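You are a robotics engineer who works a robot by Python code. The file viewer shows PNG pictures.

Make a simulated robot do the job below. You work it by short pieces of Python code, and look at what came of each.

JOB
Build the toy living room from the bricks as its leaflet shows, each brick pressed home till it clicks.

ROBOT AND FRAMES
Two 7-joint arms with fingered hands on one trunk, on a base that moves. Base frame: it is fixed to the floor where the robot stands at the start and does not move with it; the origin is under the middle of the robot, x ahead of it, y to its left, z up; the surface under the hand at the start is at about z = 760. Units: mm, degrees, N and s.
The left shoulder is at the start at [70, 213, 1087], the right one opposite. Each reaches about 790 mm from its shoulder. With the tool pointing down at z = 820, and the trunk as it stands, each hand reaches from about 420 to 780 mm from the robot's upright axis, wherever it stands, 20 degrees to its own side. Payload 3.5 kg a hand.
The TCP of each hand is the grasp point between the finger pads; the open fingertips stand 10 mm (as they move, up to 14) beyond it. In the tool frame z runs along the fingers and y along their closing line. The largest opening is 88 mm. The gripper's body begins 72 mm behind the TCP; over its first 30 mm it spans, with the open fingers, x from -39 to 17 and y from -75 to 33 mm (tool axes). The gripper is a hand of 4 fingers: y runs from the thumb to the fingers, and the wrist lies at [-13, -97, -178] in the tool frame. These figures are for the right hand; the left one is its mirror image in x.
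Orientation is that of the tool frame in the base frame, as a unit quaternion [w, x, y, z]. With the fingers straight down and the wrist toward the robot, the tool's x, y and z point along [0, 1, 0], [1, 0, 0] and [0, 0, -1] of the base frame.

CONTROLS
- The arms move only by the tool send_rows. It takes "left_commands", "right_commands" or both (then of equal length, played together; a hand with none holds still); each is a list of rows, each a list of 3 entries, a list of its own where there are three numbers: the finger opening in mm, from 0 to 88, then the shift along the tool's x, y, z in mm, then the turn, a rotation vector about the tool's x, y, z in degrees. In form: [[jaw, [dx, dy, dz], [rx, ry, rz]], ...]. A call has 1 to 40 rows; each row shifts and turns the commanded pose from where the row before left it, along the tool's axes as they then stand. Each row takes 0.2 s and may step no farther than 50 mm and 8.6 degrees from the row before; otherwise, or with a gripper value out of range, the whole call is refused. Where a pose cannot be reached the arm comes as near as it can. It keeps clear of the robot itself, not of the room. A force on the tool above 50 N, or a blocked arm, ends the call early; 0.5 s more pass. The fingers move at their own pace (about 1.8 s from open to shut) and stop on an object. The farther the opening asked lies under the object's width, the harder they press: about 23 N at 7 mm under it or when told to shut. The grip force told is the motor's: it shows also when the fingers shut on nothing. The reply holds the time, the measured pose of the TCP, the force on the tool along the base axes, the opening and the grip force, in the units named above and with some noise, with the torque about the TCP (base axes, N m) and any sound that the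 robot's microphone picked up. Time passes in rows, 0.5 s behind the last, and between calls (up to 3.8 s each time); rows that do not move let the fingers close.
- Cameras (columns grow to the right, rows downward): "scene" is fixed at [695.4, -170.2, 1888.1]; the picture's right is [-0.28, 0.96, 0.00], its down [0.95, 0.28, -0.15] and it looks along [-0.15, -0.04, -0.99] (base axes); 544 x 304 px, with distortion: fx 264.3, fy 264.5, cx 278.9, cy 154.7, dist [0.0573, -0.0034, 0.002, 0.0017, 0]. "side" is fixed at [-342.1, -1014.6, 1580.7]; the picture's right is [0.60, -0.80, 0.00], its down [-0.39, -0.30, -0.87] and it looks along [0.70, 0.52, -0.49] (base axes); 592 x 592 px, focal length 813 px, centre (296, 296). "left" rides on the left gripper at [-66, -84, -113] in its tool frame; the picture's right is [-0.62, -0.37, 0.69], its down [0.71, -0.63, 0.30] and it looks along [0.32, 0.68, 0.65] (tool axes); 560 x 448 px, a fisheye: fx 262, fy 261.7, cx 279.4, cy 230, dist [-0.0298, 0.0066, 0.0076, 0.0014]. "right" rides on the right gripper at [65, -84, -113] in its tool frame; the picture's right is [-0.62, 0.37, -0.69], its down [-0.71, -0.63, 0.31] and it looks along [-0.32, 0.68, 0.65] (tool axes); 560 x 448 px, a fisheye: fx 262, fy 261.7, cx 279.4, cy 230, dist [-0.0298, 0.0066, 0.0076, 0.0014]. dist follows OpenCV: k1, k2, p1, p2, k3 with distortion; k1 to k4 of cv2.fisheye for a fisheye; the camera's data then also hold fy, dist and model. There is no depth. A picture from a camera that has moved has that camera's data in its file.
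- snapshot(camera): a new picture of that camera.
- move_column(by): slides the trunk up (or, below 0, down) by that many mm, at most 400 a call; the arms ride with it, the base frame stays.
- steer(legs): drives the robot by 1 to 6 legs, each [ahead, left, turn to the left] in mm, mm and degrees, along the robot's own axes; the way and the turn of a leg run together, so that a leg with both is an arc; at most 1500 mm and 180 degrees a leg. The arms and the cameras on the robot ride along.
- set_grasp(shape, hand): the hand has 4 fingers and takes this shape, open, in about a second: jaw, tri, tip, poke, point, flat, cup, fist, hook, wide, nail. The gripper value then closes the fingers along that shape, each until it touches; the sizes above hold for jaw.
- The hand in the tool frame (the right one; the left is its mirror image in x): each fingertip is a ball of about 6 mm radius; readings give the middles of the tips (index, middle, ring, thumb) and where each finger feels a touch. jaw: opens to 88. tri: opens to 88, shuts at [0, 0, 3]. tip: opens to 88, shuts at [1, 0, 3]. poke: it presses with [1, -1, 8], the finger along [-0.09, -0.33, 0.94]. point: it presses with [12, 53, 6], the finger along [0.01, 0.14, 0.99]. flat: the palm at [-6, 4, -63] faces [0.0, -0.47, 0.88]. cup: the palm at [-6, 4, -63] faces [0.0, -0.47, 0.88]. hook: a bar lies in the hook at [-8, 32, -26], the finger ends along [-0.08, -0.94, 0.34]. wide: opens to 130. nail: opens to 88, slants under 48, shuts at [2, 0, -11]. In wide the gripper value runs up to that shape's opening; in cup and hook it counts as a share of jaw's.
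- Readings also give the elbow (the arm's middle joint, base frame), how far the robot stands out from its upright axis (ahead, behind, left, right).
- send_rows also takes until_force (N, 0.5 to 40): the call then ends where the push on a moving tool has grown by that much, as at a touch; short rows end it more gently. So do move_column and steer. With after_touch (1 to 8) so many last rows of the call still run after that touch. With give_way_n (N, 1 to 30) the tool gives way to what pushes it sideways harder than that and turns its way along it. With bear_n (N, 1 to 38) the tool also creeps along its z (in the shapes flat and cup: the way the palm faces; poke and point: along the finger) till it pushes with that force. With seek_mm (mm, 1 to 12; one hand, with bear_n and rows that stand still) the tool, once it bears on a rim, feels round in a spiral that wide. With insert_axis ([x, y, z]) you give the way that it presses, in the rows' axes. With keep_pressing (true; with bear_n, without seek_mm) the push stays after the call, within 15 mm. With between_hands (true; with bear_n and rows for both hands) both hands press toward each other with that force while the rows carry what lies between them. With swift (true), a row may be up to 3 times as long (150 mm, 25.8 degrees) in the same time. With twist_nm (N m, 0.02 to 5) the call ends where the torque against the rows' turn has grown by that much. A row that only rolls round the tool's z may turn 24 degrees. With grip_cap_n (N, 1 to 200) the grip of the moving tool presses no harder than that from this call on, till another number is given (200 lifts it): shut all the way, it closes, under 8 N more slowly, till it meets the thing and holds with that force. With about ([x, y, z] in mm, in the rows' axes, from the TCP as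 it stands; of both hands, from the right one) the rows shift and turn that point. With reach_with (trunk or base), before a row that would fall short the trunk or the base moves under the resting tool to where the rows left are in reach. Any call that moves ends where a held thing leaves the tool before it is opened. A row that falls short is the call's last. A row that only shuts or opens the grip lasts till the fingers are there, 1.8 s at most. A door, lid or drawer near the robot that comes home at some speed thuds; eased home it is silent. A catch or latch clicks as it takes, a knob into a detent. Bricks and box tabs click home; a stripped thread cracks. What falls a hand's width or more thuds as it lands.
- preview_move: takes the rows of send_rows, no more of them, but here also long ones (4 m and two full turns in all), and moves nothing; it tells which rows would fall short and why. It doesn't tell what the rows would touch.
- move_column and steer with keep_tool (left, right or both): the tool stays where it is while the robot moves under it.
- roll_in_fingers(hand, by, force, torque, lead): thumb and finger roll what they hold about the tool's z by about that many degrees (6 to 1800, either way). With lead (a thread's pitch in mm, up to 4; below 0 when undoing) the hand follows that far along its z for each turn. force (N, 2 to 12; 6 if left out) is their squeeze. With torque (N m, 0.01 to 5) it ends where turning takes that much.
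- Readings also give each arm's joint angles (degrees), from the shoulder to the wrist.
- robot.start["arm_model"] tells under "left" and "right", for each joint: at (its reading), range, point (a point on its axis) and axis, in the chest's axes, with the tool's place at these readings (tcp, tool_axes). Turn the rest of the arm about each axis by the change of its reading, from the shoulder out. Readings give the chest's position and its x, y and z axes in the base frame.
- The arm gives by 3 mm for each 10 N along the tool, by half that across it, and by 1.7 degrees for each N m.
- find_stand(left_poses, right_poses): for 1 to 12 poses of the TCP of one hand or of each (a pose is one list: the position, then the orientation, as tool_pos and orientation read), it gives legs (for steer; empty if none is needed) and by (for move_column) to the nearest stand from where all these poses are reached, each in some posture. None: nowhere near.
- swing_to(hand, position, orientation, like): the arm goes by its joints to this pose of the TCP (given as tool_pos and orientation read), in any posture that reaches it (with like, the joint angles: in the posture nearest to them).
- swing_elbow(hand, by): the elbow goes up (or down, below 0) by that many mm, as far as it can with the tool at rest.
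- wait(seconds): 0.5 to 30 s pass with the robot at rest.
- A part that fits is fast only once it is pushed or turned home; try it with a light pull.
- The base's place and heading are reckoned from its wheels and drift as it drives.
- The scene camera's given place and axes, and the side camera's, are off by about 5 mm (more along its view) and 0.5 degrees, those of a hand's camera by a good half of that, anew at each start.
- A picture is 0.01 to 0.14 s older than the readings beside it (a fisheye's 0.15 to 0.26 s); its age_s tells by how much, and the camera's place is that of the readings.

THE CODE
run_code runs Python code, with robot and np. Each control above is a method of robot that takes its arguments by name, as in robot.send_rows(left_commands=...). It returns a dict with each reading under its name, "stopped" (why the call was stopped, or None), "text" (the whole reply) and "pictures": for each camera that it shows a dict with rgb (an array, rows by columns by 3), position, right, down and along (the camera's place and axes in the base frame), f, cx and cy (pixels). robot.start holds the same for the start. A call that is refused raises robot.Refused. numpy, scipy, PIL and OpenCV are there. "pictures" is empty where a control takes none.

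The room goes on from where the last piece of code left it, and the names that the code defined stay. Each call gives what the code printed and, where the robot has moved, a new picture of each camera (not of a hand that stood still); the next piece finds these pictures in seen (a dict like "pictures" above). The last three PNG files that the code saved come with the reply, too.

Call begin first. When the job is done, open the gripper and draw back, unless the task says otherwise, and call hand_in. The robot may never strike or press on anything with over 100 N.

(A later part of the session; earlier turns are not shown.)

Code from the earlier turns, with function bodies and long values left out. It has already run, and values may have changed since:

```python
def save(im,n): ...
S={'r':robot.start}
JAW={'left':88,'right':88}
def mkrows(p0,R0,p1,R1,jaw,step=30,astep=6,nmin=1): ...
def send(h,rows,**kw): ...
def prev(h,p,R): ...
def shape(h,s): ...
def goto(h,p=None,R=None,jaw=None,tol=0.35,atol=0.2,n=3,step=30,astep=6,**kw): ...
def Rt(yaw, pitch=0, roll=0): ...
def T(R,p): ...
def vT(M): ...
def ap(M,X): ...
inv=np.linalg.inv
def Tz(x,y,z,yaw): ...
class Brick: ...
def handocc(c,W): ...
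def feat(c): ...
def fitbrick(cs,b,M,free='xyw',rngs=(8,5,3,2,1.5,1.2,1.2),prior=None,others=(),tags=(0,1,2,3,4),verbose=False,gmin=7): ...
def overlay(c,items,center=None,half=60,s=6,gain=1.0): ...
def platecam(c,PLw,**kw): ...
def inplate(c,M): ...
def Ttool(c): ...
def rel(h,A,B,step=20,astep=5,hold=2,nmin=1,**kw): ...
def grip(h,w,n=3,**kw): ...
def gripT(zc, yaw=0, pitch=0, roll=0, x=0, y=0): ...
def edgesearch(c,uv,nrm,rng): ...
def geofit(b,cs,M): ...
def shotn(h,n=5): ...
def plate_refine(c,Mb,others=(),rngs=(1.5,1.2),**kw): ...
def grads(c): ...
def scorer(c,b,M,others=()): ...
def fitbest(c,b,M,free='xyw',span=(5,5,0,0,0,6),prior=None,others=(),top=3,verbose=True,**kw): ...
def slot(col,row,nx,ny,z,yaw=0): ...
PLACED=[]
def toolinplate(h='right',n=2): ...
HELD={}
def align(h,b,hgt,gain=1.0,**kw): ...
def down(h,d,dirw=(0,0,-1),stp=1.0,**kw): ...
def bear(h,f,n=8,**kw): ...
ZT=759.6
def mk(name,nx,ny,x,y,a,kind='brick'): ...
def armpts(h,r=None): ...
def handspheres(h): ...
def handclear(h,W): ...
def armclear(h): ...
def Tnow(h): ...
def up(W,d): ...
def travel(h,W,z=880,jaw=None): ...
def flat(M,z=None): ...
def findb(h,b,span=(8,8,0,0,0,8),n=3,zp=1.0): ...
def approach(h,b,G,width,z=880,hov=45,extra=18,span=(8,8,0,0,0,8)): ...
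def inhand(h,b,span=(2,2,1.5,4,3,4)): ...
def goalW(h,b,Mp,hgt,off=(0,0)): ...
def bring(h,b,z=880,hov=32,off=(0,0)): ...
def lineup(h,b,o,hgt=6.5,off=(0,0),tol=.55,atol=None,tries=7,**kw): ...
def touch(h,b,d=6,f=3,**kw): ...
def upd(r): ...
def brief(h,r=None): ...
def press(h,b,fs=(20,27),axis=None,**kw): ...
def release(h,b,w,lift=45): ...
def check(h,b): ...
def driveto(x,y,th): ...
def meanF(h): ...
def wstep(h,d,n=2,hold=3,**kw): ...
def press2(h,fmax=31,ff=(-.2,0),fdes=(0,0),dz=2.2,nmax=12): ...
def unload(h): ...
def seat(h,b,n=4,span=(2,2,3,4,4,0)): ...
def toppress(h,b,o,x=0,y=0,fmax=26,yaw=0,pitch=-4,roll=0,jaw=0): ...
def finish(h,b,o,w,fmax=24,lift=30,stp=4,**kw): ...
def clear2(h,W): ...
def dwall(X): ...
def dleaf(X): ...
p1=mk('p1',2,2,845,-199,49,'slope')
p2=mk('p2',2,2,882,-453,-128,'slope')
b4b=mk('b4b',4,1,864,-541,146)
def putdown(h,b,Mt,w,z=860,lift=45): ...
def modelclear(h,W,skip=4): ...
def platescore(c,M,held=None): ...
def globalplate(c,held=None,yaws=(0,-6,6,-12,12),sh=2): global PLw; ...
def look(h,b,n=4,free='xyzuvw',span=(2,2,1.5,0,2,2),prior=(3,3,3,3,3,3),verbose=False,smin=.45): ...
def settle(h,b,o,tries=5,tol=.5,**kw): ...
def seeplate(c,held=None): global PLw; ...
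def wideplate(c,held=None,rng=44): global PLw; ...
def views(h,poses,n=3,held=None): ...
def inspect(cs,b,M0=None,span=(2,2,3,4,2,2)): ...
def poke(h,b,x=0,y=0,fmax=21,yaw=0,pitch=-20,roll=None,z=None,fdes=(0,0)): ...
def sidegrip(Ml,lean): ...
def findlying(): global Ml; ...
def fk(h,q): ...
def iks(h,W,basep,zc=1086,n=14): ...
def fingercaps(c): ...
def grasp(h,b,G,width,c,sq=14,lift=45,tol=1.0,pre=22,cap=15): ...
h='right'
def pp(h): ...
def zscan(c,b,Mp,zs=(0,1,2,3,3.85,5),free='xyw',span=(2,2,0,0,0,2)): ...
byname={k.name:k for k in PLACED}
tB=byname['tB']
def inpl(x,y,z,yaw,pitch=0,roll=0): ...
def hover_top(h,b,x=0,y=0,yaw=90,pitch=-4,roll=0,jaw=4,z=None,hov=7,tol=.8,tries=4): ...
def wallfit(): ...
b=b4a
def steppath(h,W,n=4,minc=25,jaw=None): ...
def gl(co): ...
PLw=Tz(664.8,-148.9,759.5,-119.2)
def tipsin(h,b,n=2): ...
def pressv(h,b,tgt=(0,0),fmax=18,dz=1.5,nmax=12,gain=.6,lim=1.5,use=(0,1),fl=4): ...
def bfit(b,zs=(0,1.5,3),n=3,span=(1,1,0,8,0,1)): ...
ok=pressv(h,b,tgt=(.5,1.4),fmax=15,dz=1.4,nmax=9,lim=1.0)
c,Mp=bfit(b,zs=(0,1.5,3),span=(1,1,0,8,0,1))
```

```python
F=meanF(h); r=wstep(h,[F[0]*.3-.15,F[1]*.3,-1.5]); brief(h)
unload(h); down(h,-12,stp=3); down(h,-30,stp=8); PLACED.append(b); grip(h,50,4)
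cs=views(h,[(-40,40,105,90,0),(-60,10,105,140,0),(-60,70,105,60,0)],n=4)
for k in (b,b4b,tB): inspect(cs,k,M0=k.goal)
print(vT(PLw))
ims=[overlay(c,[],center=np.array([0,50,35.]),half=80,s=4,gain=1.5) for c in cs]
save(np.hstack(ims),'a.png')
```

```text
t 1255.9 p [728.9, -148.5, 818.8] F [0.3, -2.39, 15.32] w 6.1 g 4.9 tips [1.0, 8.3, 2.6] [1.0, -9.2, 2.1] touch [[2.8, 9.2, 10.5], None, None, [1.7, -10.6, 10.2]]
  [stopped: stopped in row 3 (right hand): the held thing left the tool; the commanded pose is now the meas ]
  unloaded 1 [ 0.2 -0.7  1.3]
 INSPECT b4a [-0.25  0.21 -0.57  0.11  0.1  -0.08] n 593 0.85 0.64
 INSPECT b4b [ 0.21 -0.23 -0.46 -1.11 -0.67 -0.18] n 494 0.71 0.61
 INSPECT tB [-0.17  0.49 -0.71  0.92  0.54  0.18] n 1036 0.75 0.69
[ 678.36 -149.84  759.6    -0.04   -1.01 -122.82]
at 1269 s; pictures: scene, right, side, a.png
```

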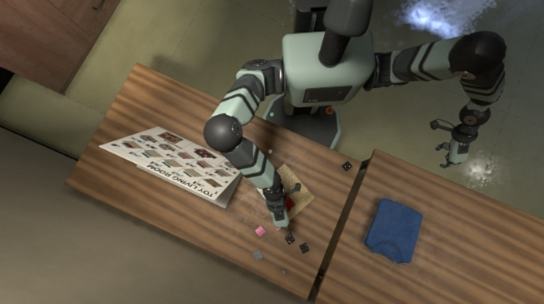

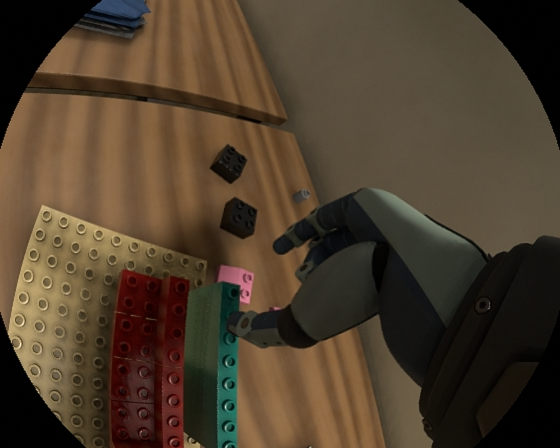

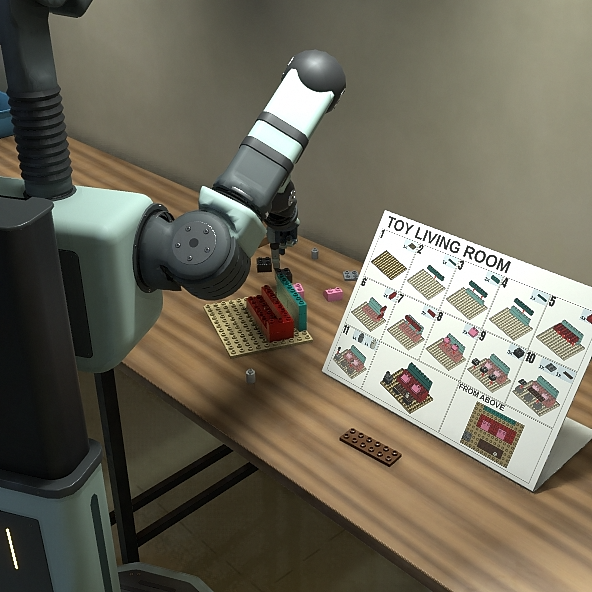

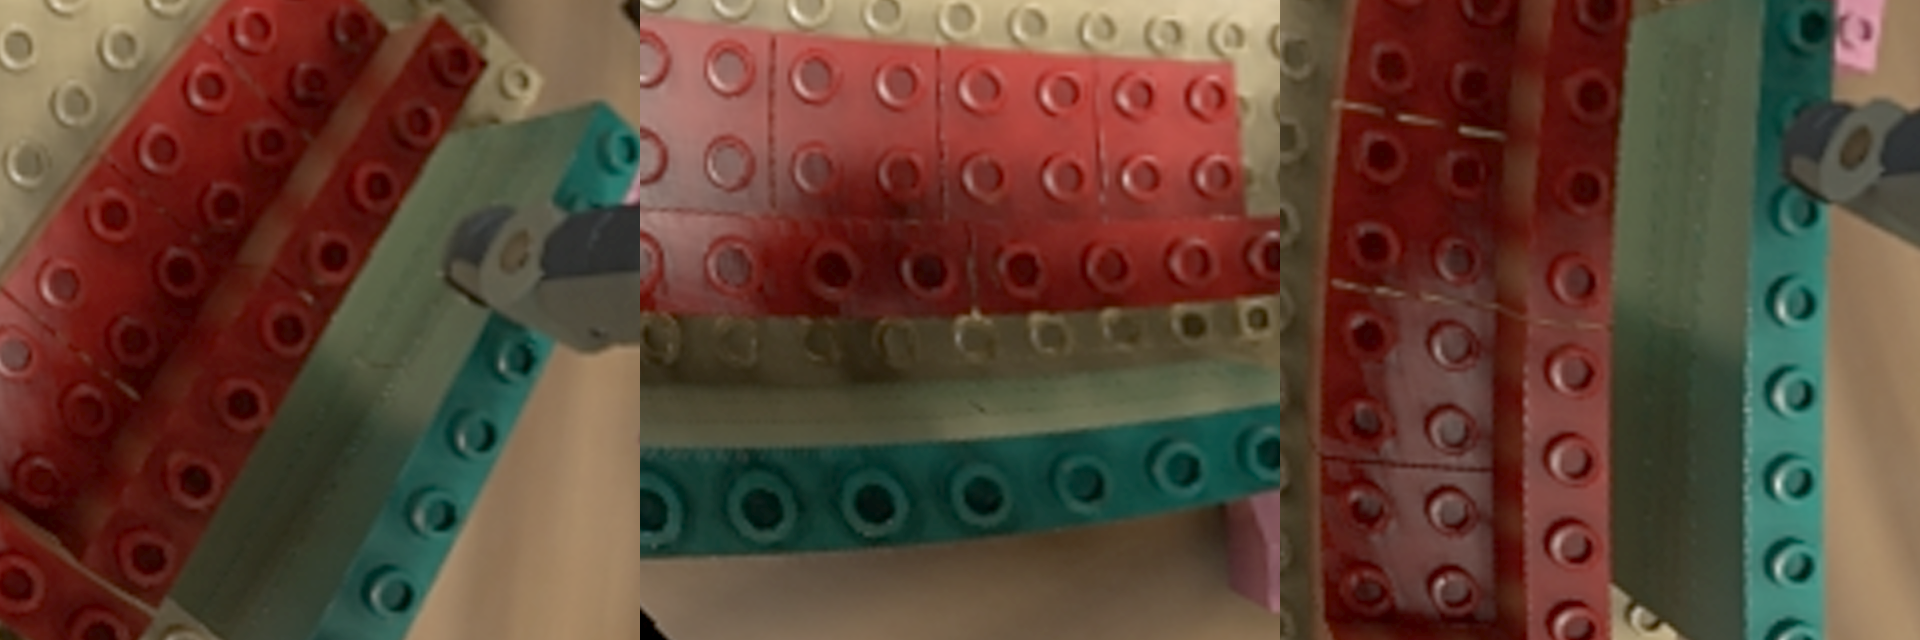

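```python
r1=byname['r1']
def slideplate(h,Pt,on,x,y,jaw,yaw=90,pitch=-1,f=4,z=None):
    c,Mp=hover_top(h,on,x,y,yaw=yaw,pitch=pitch,jaw=jaw,hov=6,tol=1.0,z=z)
    r=down(h,12,until_force=2); assert r['stopped']
    r=grip(h,jaw,6,bear_n=f); brief(h)
    c=shotn(h,2); Mp,ip=seeplate(c); A=Ttool(c); Mf=flat(Mp); D=flat(Pt,Mf[2,3])@inv(Mf); Bt=D@A
    rows=mkrows(A[:3,3],A[:3,:3],Bt[:3,3],Bt[:3,:3],jaw,3,1.0); print(len(rows))
    r=send(h,rows,bear_n=f); brief(h)
    down(h,-8,stp=2); down(h,-35,stp=8); grip(h,jaw,1)
    globals()['PLw']=D@Mp; c=shotn(h,3); Mp,ip=seeplate(c); print('plate',vT(Mp),ip['studs'],ip['ps']); return c
grip(h,36,2)
W=inpl(0,8,90,90,-1); goto(h,W[:3,3],W[:3,:3],n=1,tol=3,atol=1); print(armclear(h), modelclear(h,inpl(0,8,40,90,-1)))
c=slideplate(h,Tz(668,-99,ZT,-110),r1,-16,-16,36)
```

```text
[232. 116. 114. 117.] 11
 hover err [ 0.22 -0.37  0.09 -0.22  0.16  0.04] tips [-40.6  -16.11  34.98   9.31 -16.34  34.92] clear [186.  84.  90.  95.]
  [stopped: stopped in row 5 (right hand): the force on the tool changed by as much as was asked; the comma ]
 t 1277.5 p [684.7, -153.3, 800.5] F [0.12, -0.7, 3.75] w 35.2 g 0.0 tips [0.0, 24.4, 3.1] [-0.1, -24.5, 3.2] touch [None, None, None, [1.8, -28.3, 9.7]]
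18
 t 1281.6 p [674.6, -97.7, 780.2] F [0.6, -1.6, 6.8] w 37.1 g 0.0 tips [0.0, 24.4, 3.1] [-1.4, -26.5, 3.2] touch [None, None, None, [2.5, -31.9, 9.9]]
  plate search
   [(0.96, 2, 2), (0.62, -1, 2)]
  PLATE MOVED [ 44.26  25.22 -12.62]
plate [ 676.55 -149.22  760.27    0.46    0.2  -122.62] (55, 55) 0.95
at 1285 s; pictures: scene, right, side
```

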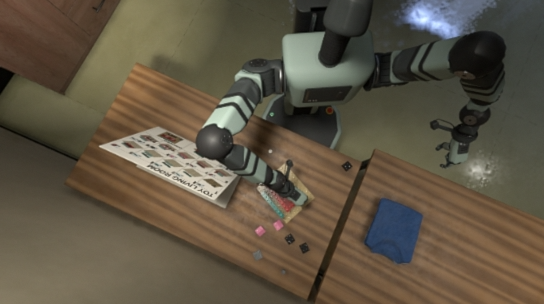

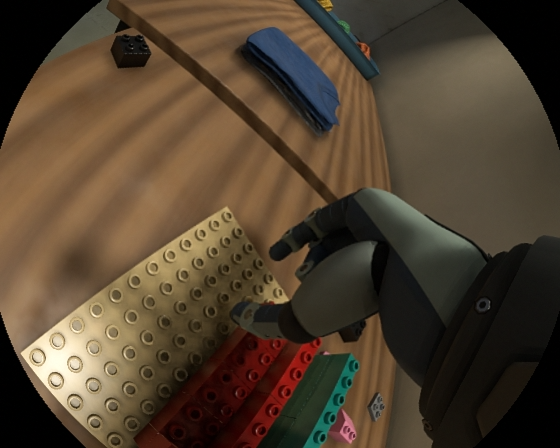

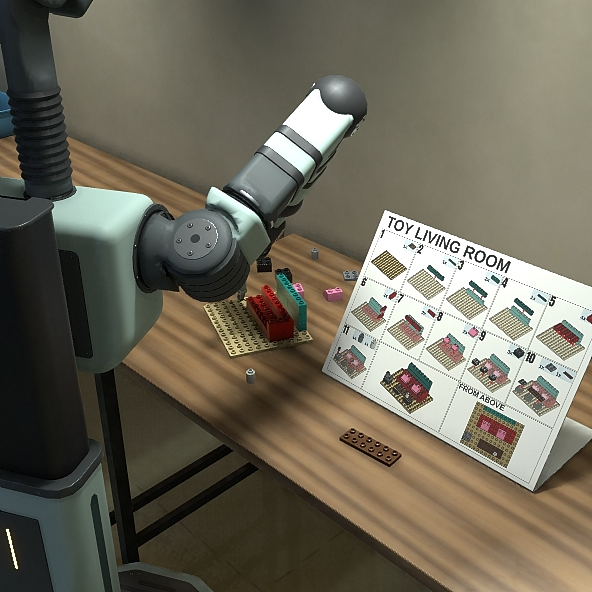

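```python
W=inpl(0,60,150,150,0); goto(h,W[:3,3],W[:3,:3],n=1,tol=3,atol=1); shape(h,'tri'); grip(h,27,4)
def gotoplate(h,Gp,hov=(35,12,0),tol=1.0,held=None):
    for k_,z in enumerate(hov):
        for i in range(3 if k_==len(hov)-1 else 1):
            c=shotn(h,2); Mp,ip=seeplate(c,held); A=Ttool(c); Wt=up(Mp@Gp,z); e=vT(inv(Wt)@A)
            if i and abs(e[:3]).max()<tol: break
            r=rel(h,A,Wt,step=12,astep=5); assert not r['stopped']
    c=shotn(h,2); Mp,ip=seeplate(c,held); print(' at',vT(inv(Mp@Gp)@Ttool(c)),'F',meanF(h),armclear(h)); return c,Mp
Gp=tB.goal@gripT(14,180,0,0,x=4)
W=up(PLw@Gp,45); print(clear2(h,PLw@Gp)); goto(h,W[:3,3],W[:3,:3],n=1,tol=3,atol=1); print(S['r']['right_joint angles'])
c,Mp=gotoplate(h,Gp,(18,0))
Pt=Tz(668,-99,ZT,-110); A=Ttool(c); Mf=flat(Mp); D=flat(Pt,Mf[2,3])@inv(Mf); Bt=D@A; prev(h,Bt[:3,3],Bt[:3,:3])
save(overlay(c,[(tB,Mp@tB.goal)],half=80,s=5,gain=1.5),'a.png')
```

```text
(59, array([95., 70.]))
[124.7, 19.9, 7.8, 83.1, -19.8, -66.9, -118.8]
 at [ 0.68  0.26  0.87  0.06 -0.33  0.14] F [ 0.    0.12 -0.23] [157.  33.  46.  60.]
every row is in reach
right fingertips at the last pose, as now bent (base frame): [[712.0, -129.0, 816.0], [717.0, -115.0, 817.0], [746.0, -112.0, 866.0], [752.0, -136.0, 818.0]]
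at 1294 s; pictures: scene, right, side, a.png
```

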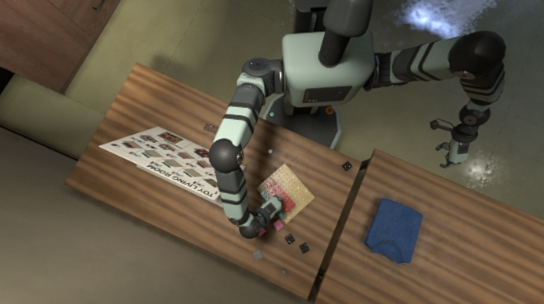

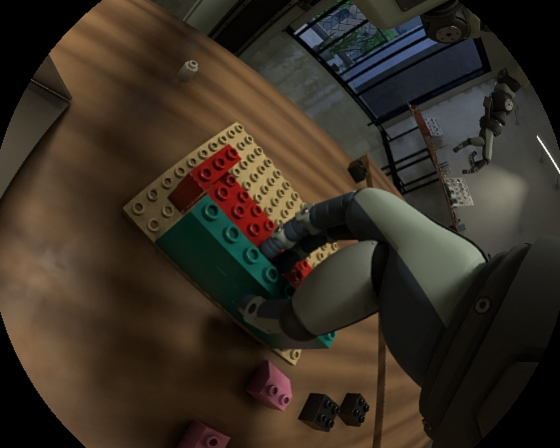

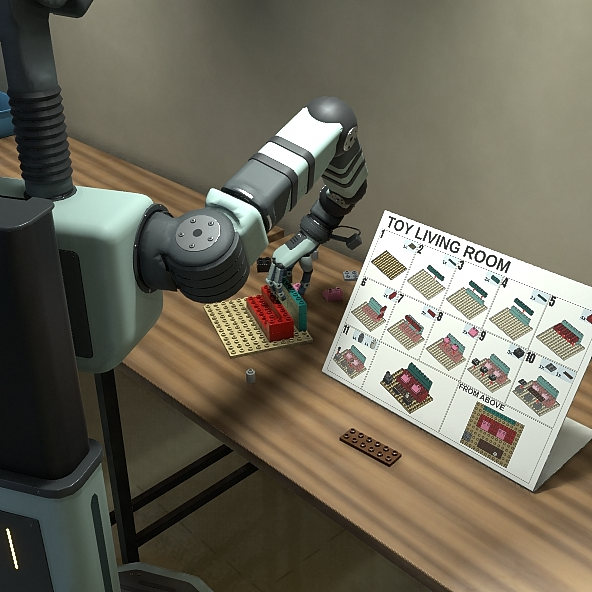

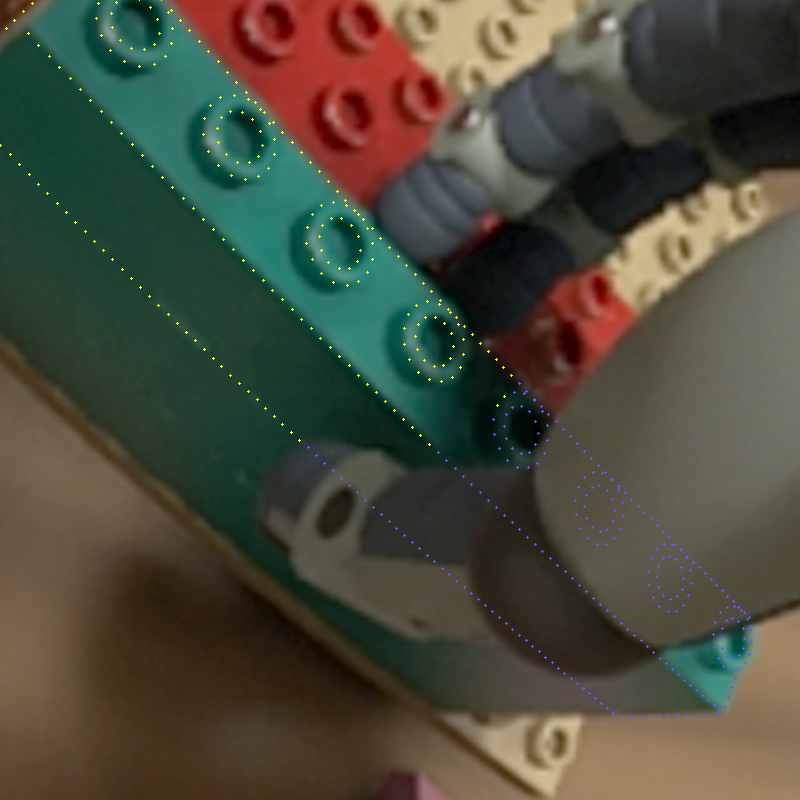

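```python
grip(h,19,2); grip(h,0,6,grip_cap_n=4); brief(h)
def dragto(h,Pt,seg=12,amax=3.5,tol=2):
    global PLw
    for i in range(10):
        c=shotn(h,2); Mp,ip=seeplate(c); A=Ttool(c); Mf=flat(Mp); d=vT(inv(Mf)@flat(Pt,Mf[2,3])); F=meanF(h)
        print(' plate',vT(Mp)[[0,1,5]],'F',F)
        if np.hypot(d[0],d[1])<tol and abs(d[5])<1.5: break
        u=min(1,seg/np.hypot(d[0],d[1]),amax/max(abs(d[5]),1e-3)); D=Mf@Tz(d[0]*u,d[1]*u,0,d[5]*u)@inv(Mf); Bt=up(D@A,np.clip((F[2]+.3)*.35,-1,1.5))
        r=rel(h,A,Bt,step=2.5,astep=1.0); PLw=D@Mp
        if r['stopped'] or r.get('heard'): break
dragto(h,Pt)
brief(h)
```

```text
t 1296.7 p [735.8, -191.6, 818.1] F [-0.27, 0.22, 0.16] w 12.1 g 3.7 tips [8.4, 9.9, 3.7] [0.2, -12.7, 2.1] touch [[8.0, 6.7, 4.2], [-7.5, 7.0, 3.1], None, [-0.5, -7.8, 1.7]]
 plate [ 678.38 -149.32 -122.74] F [-0.27  0.22  0.16]
 plate [ 675.14 -139.02 -118.74] F [0.54 0.32 0.57]
 plate [ 672.25 -127.7  -115.55] F [ 0.09  0.46 -0.09]
 plate [ 671.24 -116.24 -112.95] F [ 0.28 -0.06  0.06]
 plate [ 667.46 -103.6  -111.83] F [ 0.08 -0.83  1.01]
 plate [ 667.42  -97.09 -110.24] F [-0.01  0.33 -0.15]
 t 1304.8 p [732.6, -125.7, 819.6] F [-0.01, 0.33, -0.15] w 9.5 g 3.8 tips [8.4, 9.9, 3.7] [0.8, -12.9, 3.1] touch [[7.0, 6.7, 4.4], [-8.1, 7.0, 4.5], None, [0.9, -9.0, 3.4]]
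at 1305 s; pictures: scene, right, side
```

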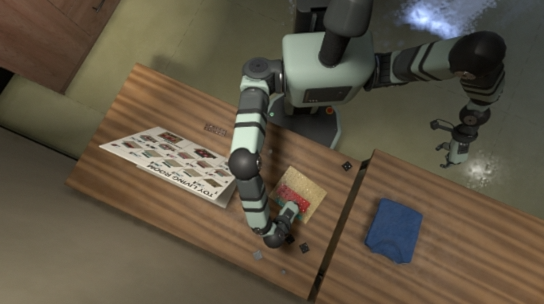

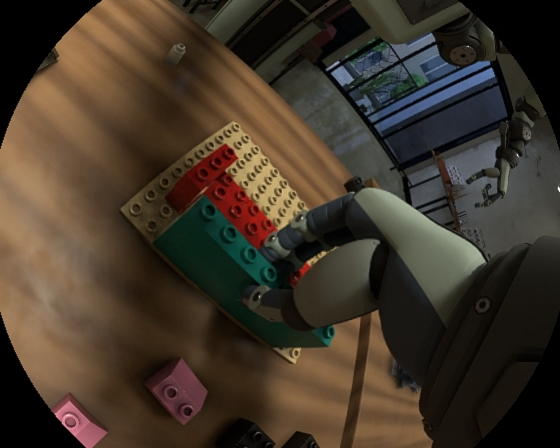

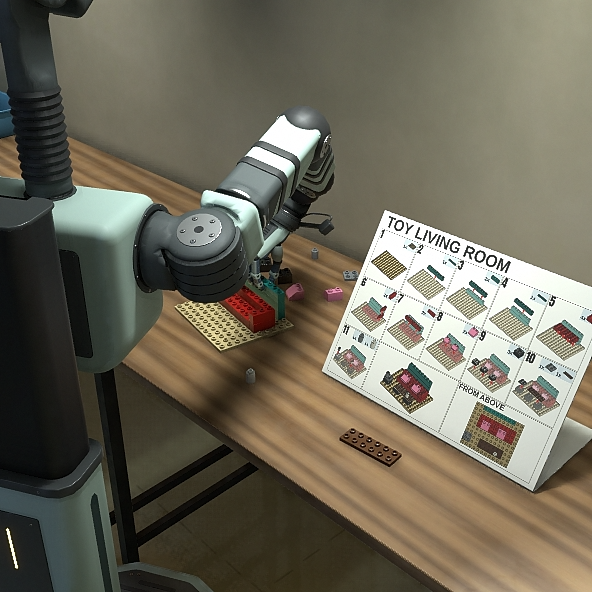

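```python
grip(h,26,3); down(h,-25,stp=5); down(h,-60,stp=15)
W=T(Rt(70),[770,-110,905]); steppath(h,W,2)
shape(h,'tip'); grip(h,50,3,grip_cap_n=200)
b=p2; print(vT(b.M),b.kind); G=gripT(13,90,0,0,y=2.5); print(clear2(h,b.M@G))
c=approach(h,b,G,31.6,z=880,hov=45); print(S['r']['right_joint angles'])
save(overlay(c,[(b,b.M)],gain=1.2),'a.png')
```

```text
step 0.5 [199.  96. 106. 116.] [128.0, 25.6, 23.1, 87.7, -5.4, -49.7, -94.2]
 step 1.0 [223. 115. 122. 127.] [134.0, 28.5, 25.9, 102.7, 7.3, -14.9, -61.6]
[ 810.55 -139.44  759.05   -0.     -0.   -129.13] slope
(95, array([64., 52.]))
 clear [168.  60.  72.  95.]
 find p2 [ 811.78 -143.22  758.96 -130.34] moved [ 2.16  3.35 -1.2 ] n 169 0.91 score 0.61
[121.8, 28.5, 23.3, 98.3, 6.9, 0.8, -52.2]
at 1319 s; pictures: scene, right, side, a.png
```

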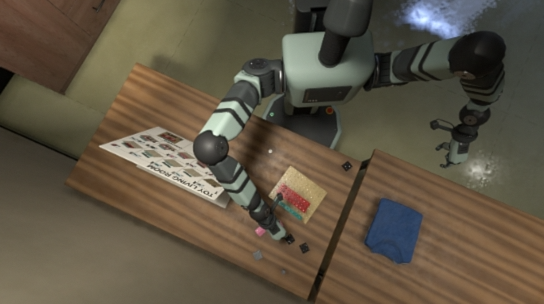

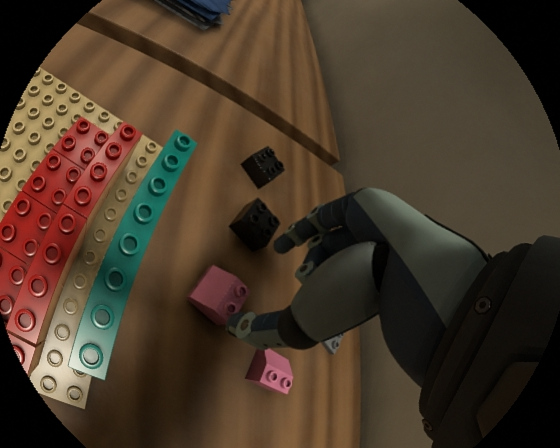

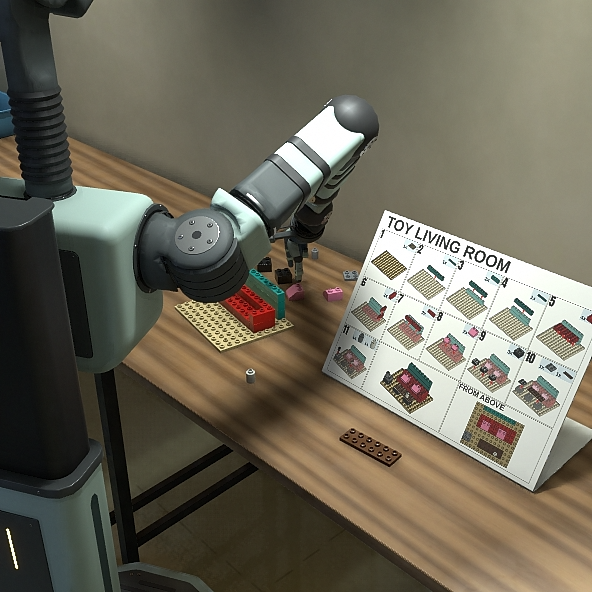

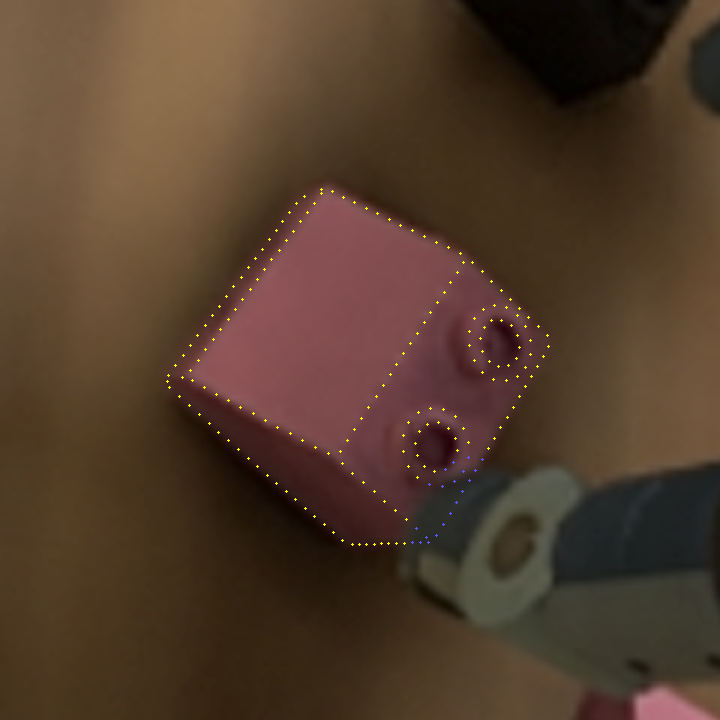

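```python
o=grasp(h,b,G,31.6,c,sq=14,lift=50,cap=13)
b.goal=slot(3,3,2,2,19.2)
o=bring(h,b,z=880,hov=32,off=(0,-4)); print(armclear(h))
c,M,Mp,err=o
save(overlay(c,[(b,M),(b,Mp@b.goal,(0,255,0))],half=80,s=5,gain=1.3),'a.png')
```

```text
find p2 [ 811.89 -143.32  758.29 -130.2 ] moved [-0.    0.14  0.14] n 165 0.86 score 0.62
 find p2 [ 810.72 -141.23  758.55 -130.46] moved [-0.84 -2.24 -0.26] n 162 0.89 score 0.64
 tool off [-0.75 -0.29  0.45] F [ 0.15 -0.25  0.14] clear [135.  42.  59.  94.]
 t 1324.5 p [813.4, -143.1, 774.0] F [0.01, -0.17, 0.2] w 26.5 g 12.6 tips [1.3, 19.6, 3.3] [0.4, -19.0, 2.1] touch [[1.0, 15.5, 2.9], None, None, [0.2, -15.1, 2.4]]
p2 n 134 inl 0.87 rms 0.26 score 0.638 sd [0.31 0.19 0.39 0.48 0.45 0.35]
 slip [-0.18 -1.03  0.37 -0.42 -1.08  0.29] w 26.5
 tips in brick [-19.48   2.93  11.79  20.14   3.17  12.8 ] tool y in brick [-1.    0.    0.02]
 err [-1.29 -6.07 29.57 -0.74 -0.12  0.25] slip [ 0.1 -0.1  0.1 -0.4 -0.2  0.1] | n 136 0.82 0.64 | pl 58 0.99
[192. 129. 143. 158.]
at 1330 s; pictures: scene, right, side, a.png
```

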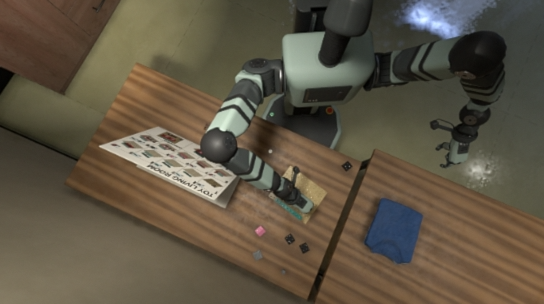

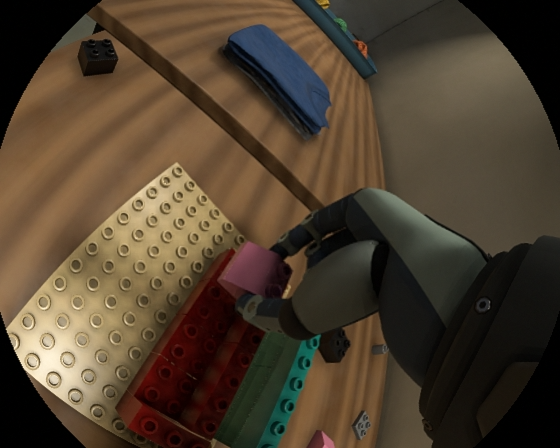

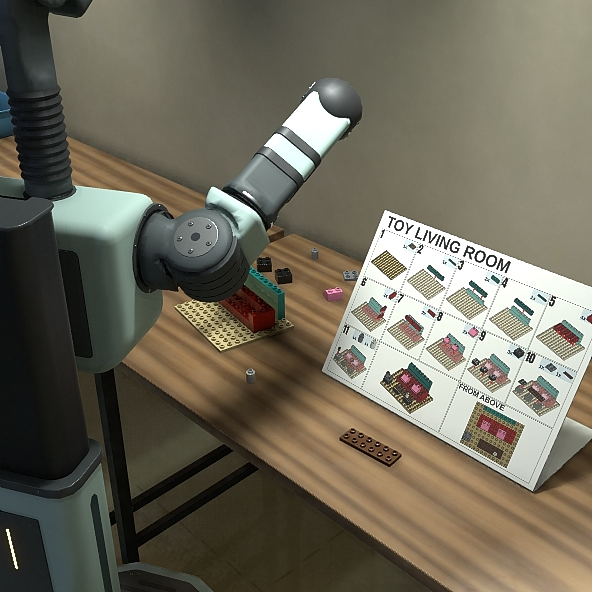

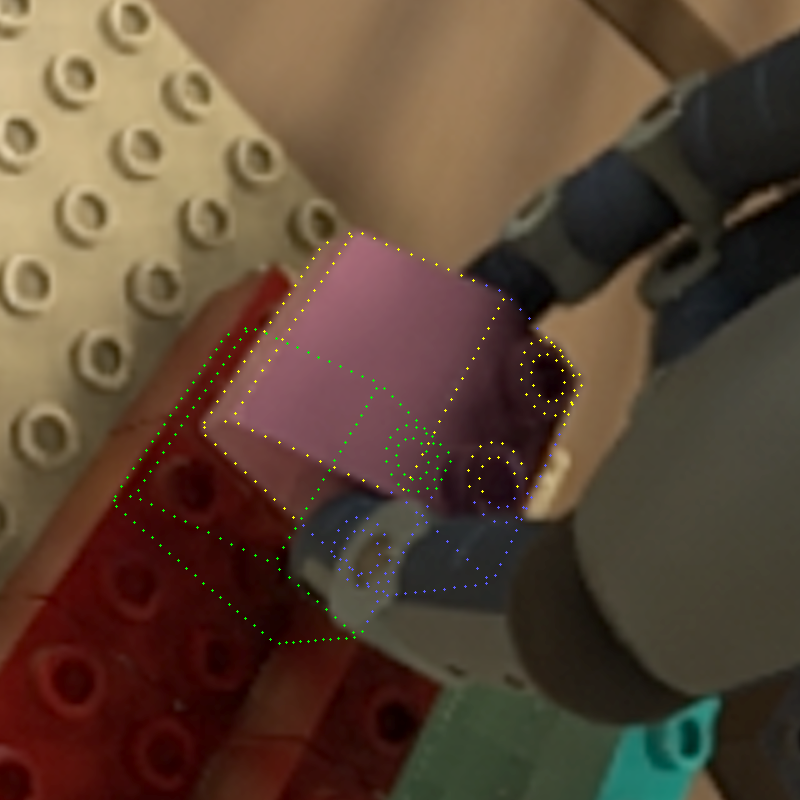

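```python
o,ok=lineup(h,b,o,hgt=8,off=(0,-3),tol=1.0,atol=1.5,tries=3); print('==',ok,vT(PLw)[[0,1,5]])
o,ok=lineup(h,b,o,hgt=6,off=(0,-.2),tol=.5,atol=1.2,tries=5); print('==',ok,vT(PLw)[[0,1,5]])
if ok:
    o=touch(h,b,d=6,f=2.5); grip(h,JAW[h],2); brief(h); zscan(o[0],b,o[2],zs=(2,3,3.85),free='xyuw')
save(overlay(o[0],[(b,o[1])],half=60,s=7,gain=1.4),'a.png')
```

```text
err [-0.16 -2.04  7.98  0.32  0.16  0.44] slip [-0.3  0.2 -0.3  0.   0.2  0.1] | n 134 0.85 0.61 | pl 59 0.97
== True [ 670.76  -97.44 -109.95]
 err [-0.13 -0.28  6.3   0.15 -0.07 -0.15] slip [ 0.1 -0.1  0.  -0.1 -0.2 -0.1] | n 130 0.82 0.61 | pl 60 0.95
== True [ 668.67  -99.12 -110.12]
  [stopped: stopped in row 5 (right hand): the force on the tool changed by as much as was asked; the comma ]
 F [0.7, -1.1, 0.5]
 err [-0.3   0.19  2.86 -0.21 -0.45  0.06] slip [-0.1  0.2 -0.3 -0.4 -0.3  0.3] | n 132 0.8 0.61 | pl 59 0.95
 t 1334.3 p [698.2, -75.2, 802.6] F [0.73, -0.37, 0.15] w 26.3 g 12.5 tips [1.3, 19.6, 3.3] [1.0, -20.0, 1.7] touch [[1.0, 16.1, 3.4], None, None, [0.8, -15.9, 2.5]]
  z 2 [-1.03  0.53  2.   -0.55  0.    0.53] n 129 0.78 0.33 0.62
  z 3 [-0.31  0.18  3.    0.09  0.    0.07] n 129 0.74 0.34 0.618
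  z 3.85 [ 0.26 -0.1   3.85  0.7   0.   -0.25] n 132 0.77 0.33 0.625
at 1334 s; pictures: scene, right, side, a.png
```

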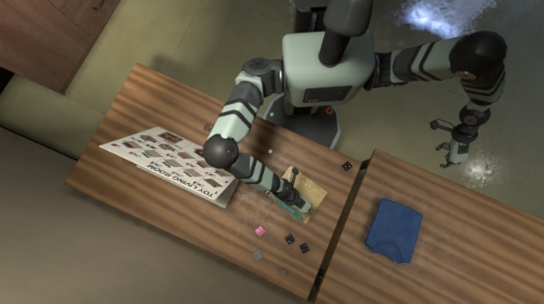

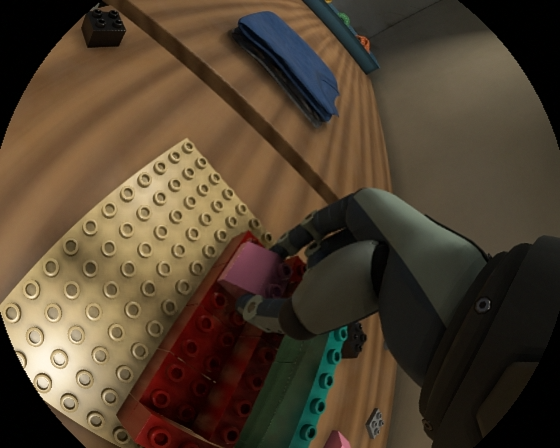

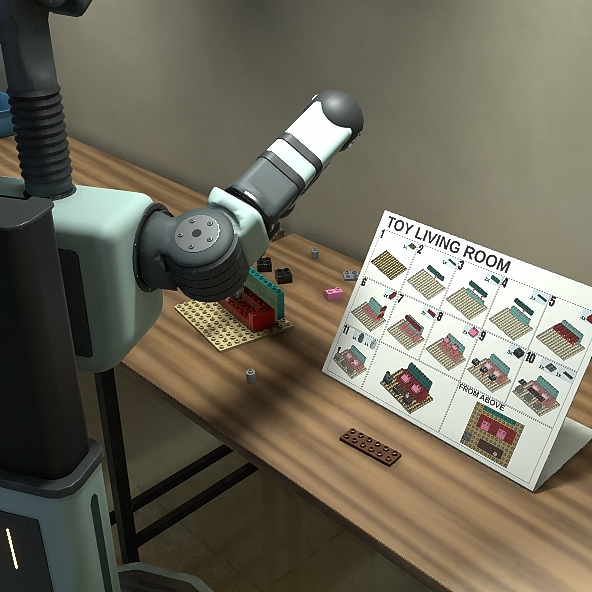

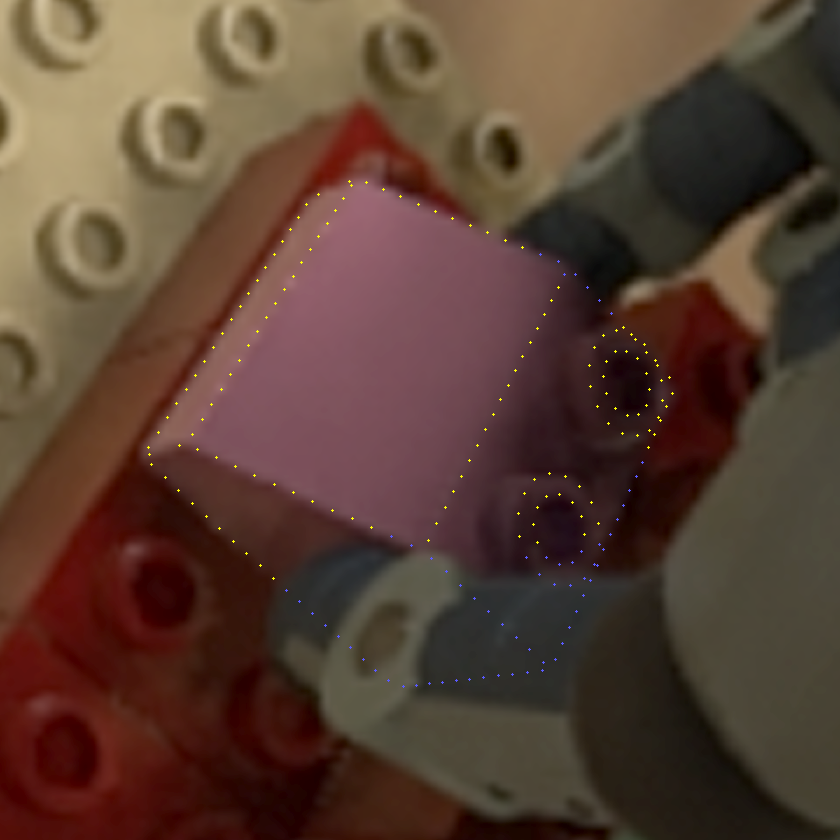

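```python
ok=press2(h,fmax=19,dz=1.7,nmax=9); brief(h); print(ok)
o=look(h,b,span=(2,2,4,4,4,2))
save(overlay(o[0],[(b,o[1])],half=60,s=7,gain=1.4),'a.png')
```

```text
press [[0.3, 0.5, 2.4], [-0.1, -1.5, 5.4], [1.0, -0.6, 7.0], [1.0, -0.5, 9.2], [1.1, -0.8, 10.1], [0.8, -0.4, 13.3], [-0.3, -1.4, 16.9], [-0.4, -1.0, 17.2], [0.5, -1.3, 19.2]] travel 14.0
 t 1344.2 p [697.8, -75.4, 799.2] F [0.54, -1.31, 19.25] w 26.9 g 13.2 tips [1.3, 19.6, 3.3] [-0.2, -19.6, 1.8] touch [[0.8, 16.1, 2.6], None, None, [-0.5, -18.1, 4.7]]
False
 err [-0.14  0.16  0.94 -0.88  0.13 -0.34] slip [-0.1  0.5  1.9 -0.5  0.3 -0.1] | n 127 0.79 0.6 | pl 58 0.96
at 1344 s; pictures: scene, right, side, a.png
```

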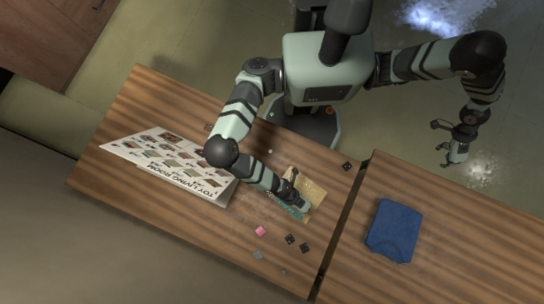

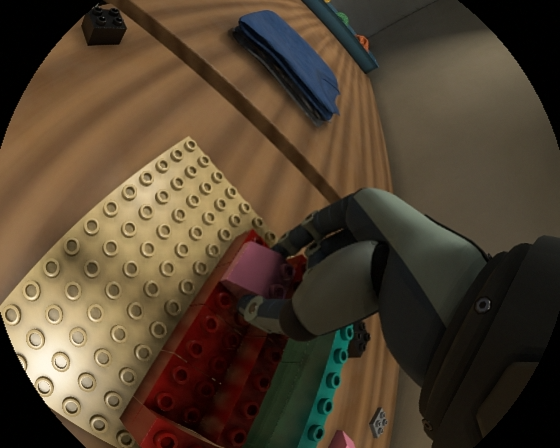

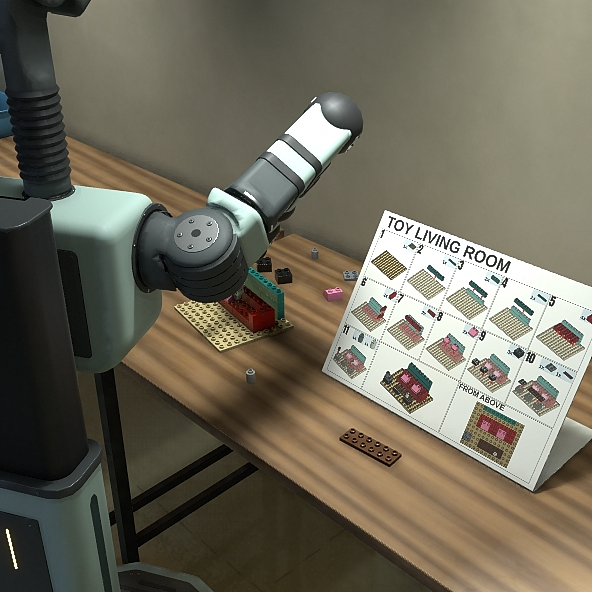

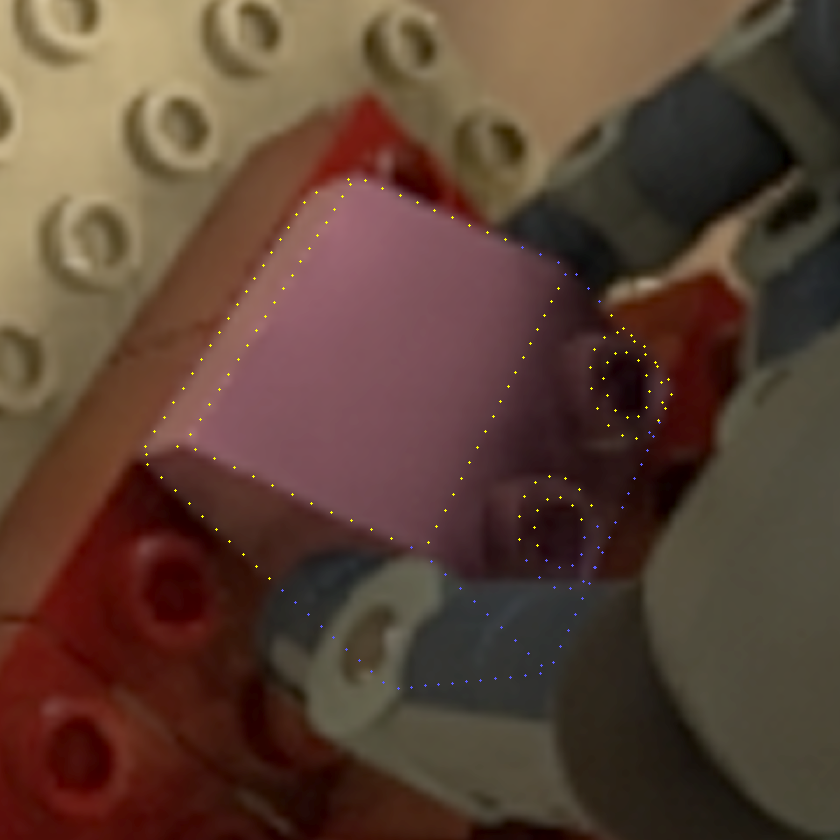

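```python
def regrip(h,b,w,dz=4,cap=15,sq=14):
    unload(h); grip(h,w+5,3); c=shotn(h,2); Mp,ip=seeplate(c,(b,PLw@b.goal)); t=ap(inv(Mp@b.goal)@Ttool(c),c['tips'][[0,3]]); print(' tips',t.ravel())
    wstep(h,[0,0,dz],hold=2); c=shotn(h,2); Mp,ip=seeplate(c,(b,PLw@b.goal)); t=ap(inv(Mp@b.goal)@Ttool(c),c['tips'][[0,3]]); print(' tips',t.ravel())
    grip(h,max(0,w-sq),5,grip_cap_n=cap); brief(h); c=shotn(h,2); Mp,ip=seeplate(c,(b,PLw@b.goal)); HELD[h]=inv(Ttool(c))@Mp@Tz(0,0,1,0)@b.goal
    print(' tips',ap(inv(Mp@b.goal)@Ttool(c),c['tips'][[0,3]]).ravel())
regrip(h,b,31.6,dz=3.0,cap=16)
ok=press2(h,fmax=20,dz=2.0,nmax=8); brief(h); print(ok)
o=look(h,b,span=(2,2,4,4,4,2))
```

```text
unloaded 3 [0.07 1.   0.83]
 tips [-24.62   4.21  11.72  23.99   3.04  13.07]
 tips [-25.04   3.8   14.05  23.58   2.65  15.37]
 t 1351.5 p [697.8, -76.7, 802.9] F [-0.05, 0.21, 0.12] w 22.8 g 16.3 tips [0.3, 18.2, 3.1] [-0.2, -20.1, 1.9] touch [[-1.0, 14.7, 3.2], None, None, [-0.3, -17.6, 3.6]]
 tips [-19.1    4.33  14.51  19.22   4.1   15.15]
  HEARD click 1357.0
 press [[1.0, -0.8, 2.9], [0.9, -1.7, 6.1], [0.9, -1.1, 9.2], [-0.1, 0.5, 10.7], [-0.3, -1.1, 14.7]] travel 10.0
 t 1357.0 p [699.2, -77.1, 800.6] F [-0.29, -1.08, 14.73] w 25.1 g 16.3 tips [0.4, 18.1, 3.0] [0.1, -19.9, 1.5] touch [[0.2, 15.1, 3.1], None, None, [-0.1, -17.1, 3.5]]
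True
 err [-1.15  0.41 -1.27 -2.25 -0.05  0.77] slip [-1.3  0.4  0.4 -2.4 -0.4  0.7] | n 90 0.8 0.59 | pl 57 0.97
at 1357 s; pictures: scene, side
```

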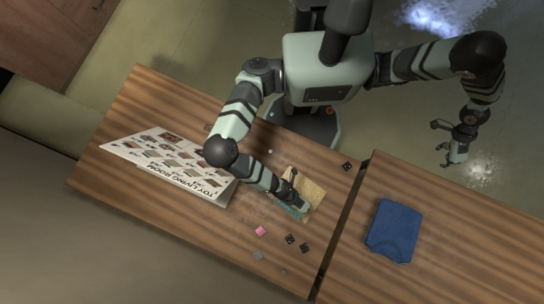

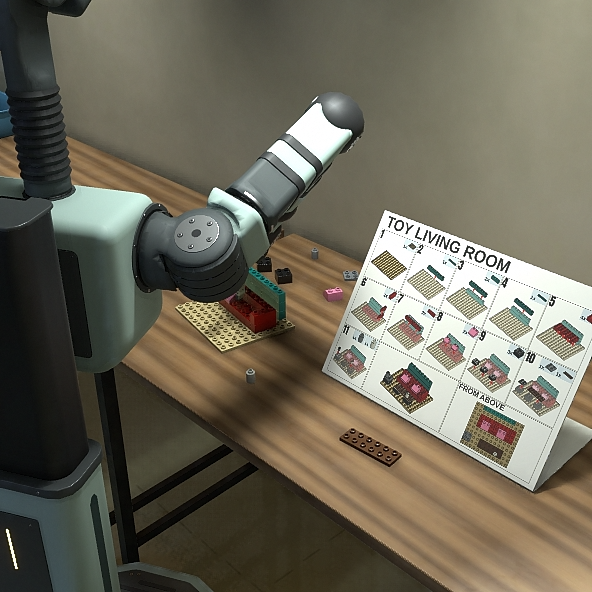

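```python
def done(h,b,w,push=1.5,lift=30):
    if push: F=meanF(h); wstep(h,[F[0]*.3-.1*push,F[1]*.3,-push]); brief(h)
    unload(h); grip(h,w,4); down(h,-lift,stp=4,until_force=3); grip(h,w,1); HELD[h]=None
    if b not in PLACED: PLACED.append(b)
    return seat(h,b)
o=done(h,b,38)
save(overlay(o[0],[(b,o[2]@b.goal)],half=60,s=7,gain=1.4),'a.png')
b=p1; G=gripT(15,90,3,0,y=3); print(vT(b.M),clear2(h,b.M@G),np.degrees(np.arctan2((b.M@G)[1,1],(b.M@G)[0,1])))
X_,Y_,TH_=S['r']['robot x, y, heading']
print([(k[0],k[1],k[2]) for k in iks(h,b.M@G,(X_,Y_,TH_),n=8)[:3]])
```

```text
t 1358.1 p [699.3, -76.8, 800.5] F [0.0, -2.28, 15.42] w 25.4 g 16.2 tips [0.4, 18.1, 3.0] [0.1, -19.9, 1.5] touch [[-0.7, 15.0, 2.9], None, None, [0.0, -17.0, 3.0]]
  unloaded 3 [0.28 0.73 2.43]
 SEAT p2 [-1.07  0.48 -1.5  -0.95  0.43 -0.05] 92 0.63 plate [ 669.7  -100.26  760.05 -109.63] (60, 60) (265, 0.99)
[ 855.69 -204.11  759.37    0.      0.    145.92] (103, array([163., 189.])) -34.08251048515771
[(31, 145, [112.0, 8.0, 26.0, 81.0, 52.0, -2.0, 35.0]), (28, 148, [113.0, 5.0, 20.0, 83.0, 47.0, -5.0, 38.0]), (27, 148, [113.0, 4.0, 19.0, 83.0, 46.0, -5.0, 39.0])]
at 1366 s; pictures: scene, right, side, a.png
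```

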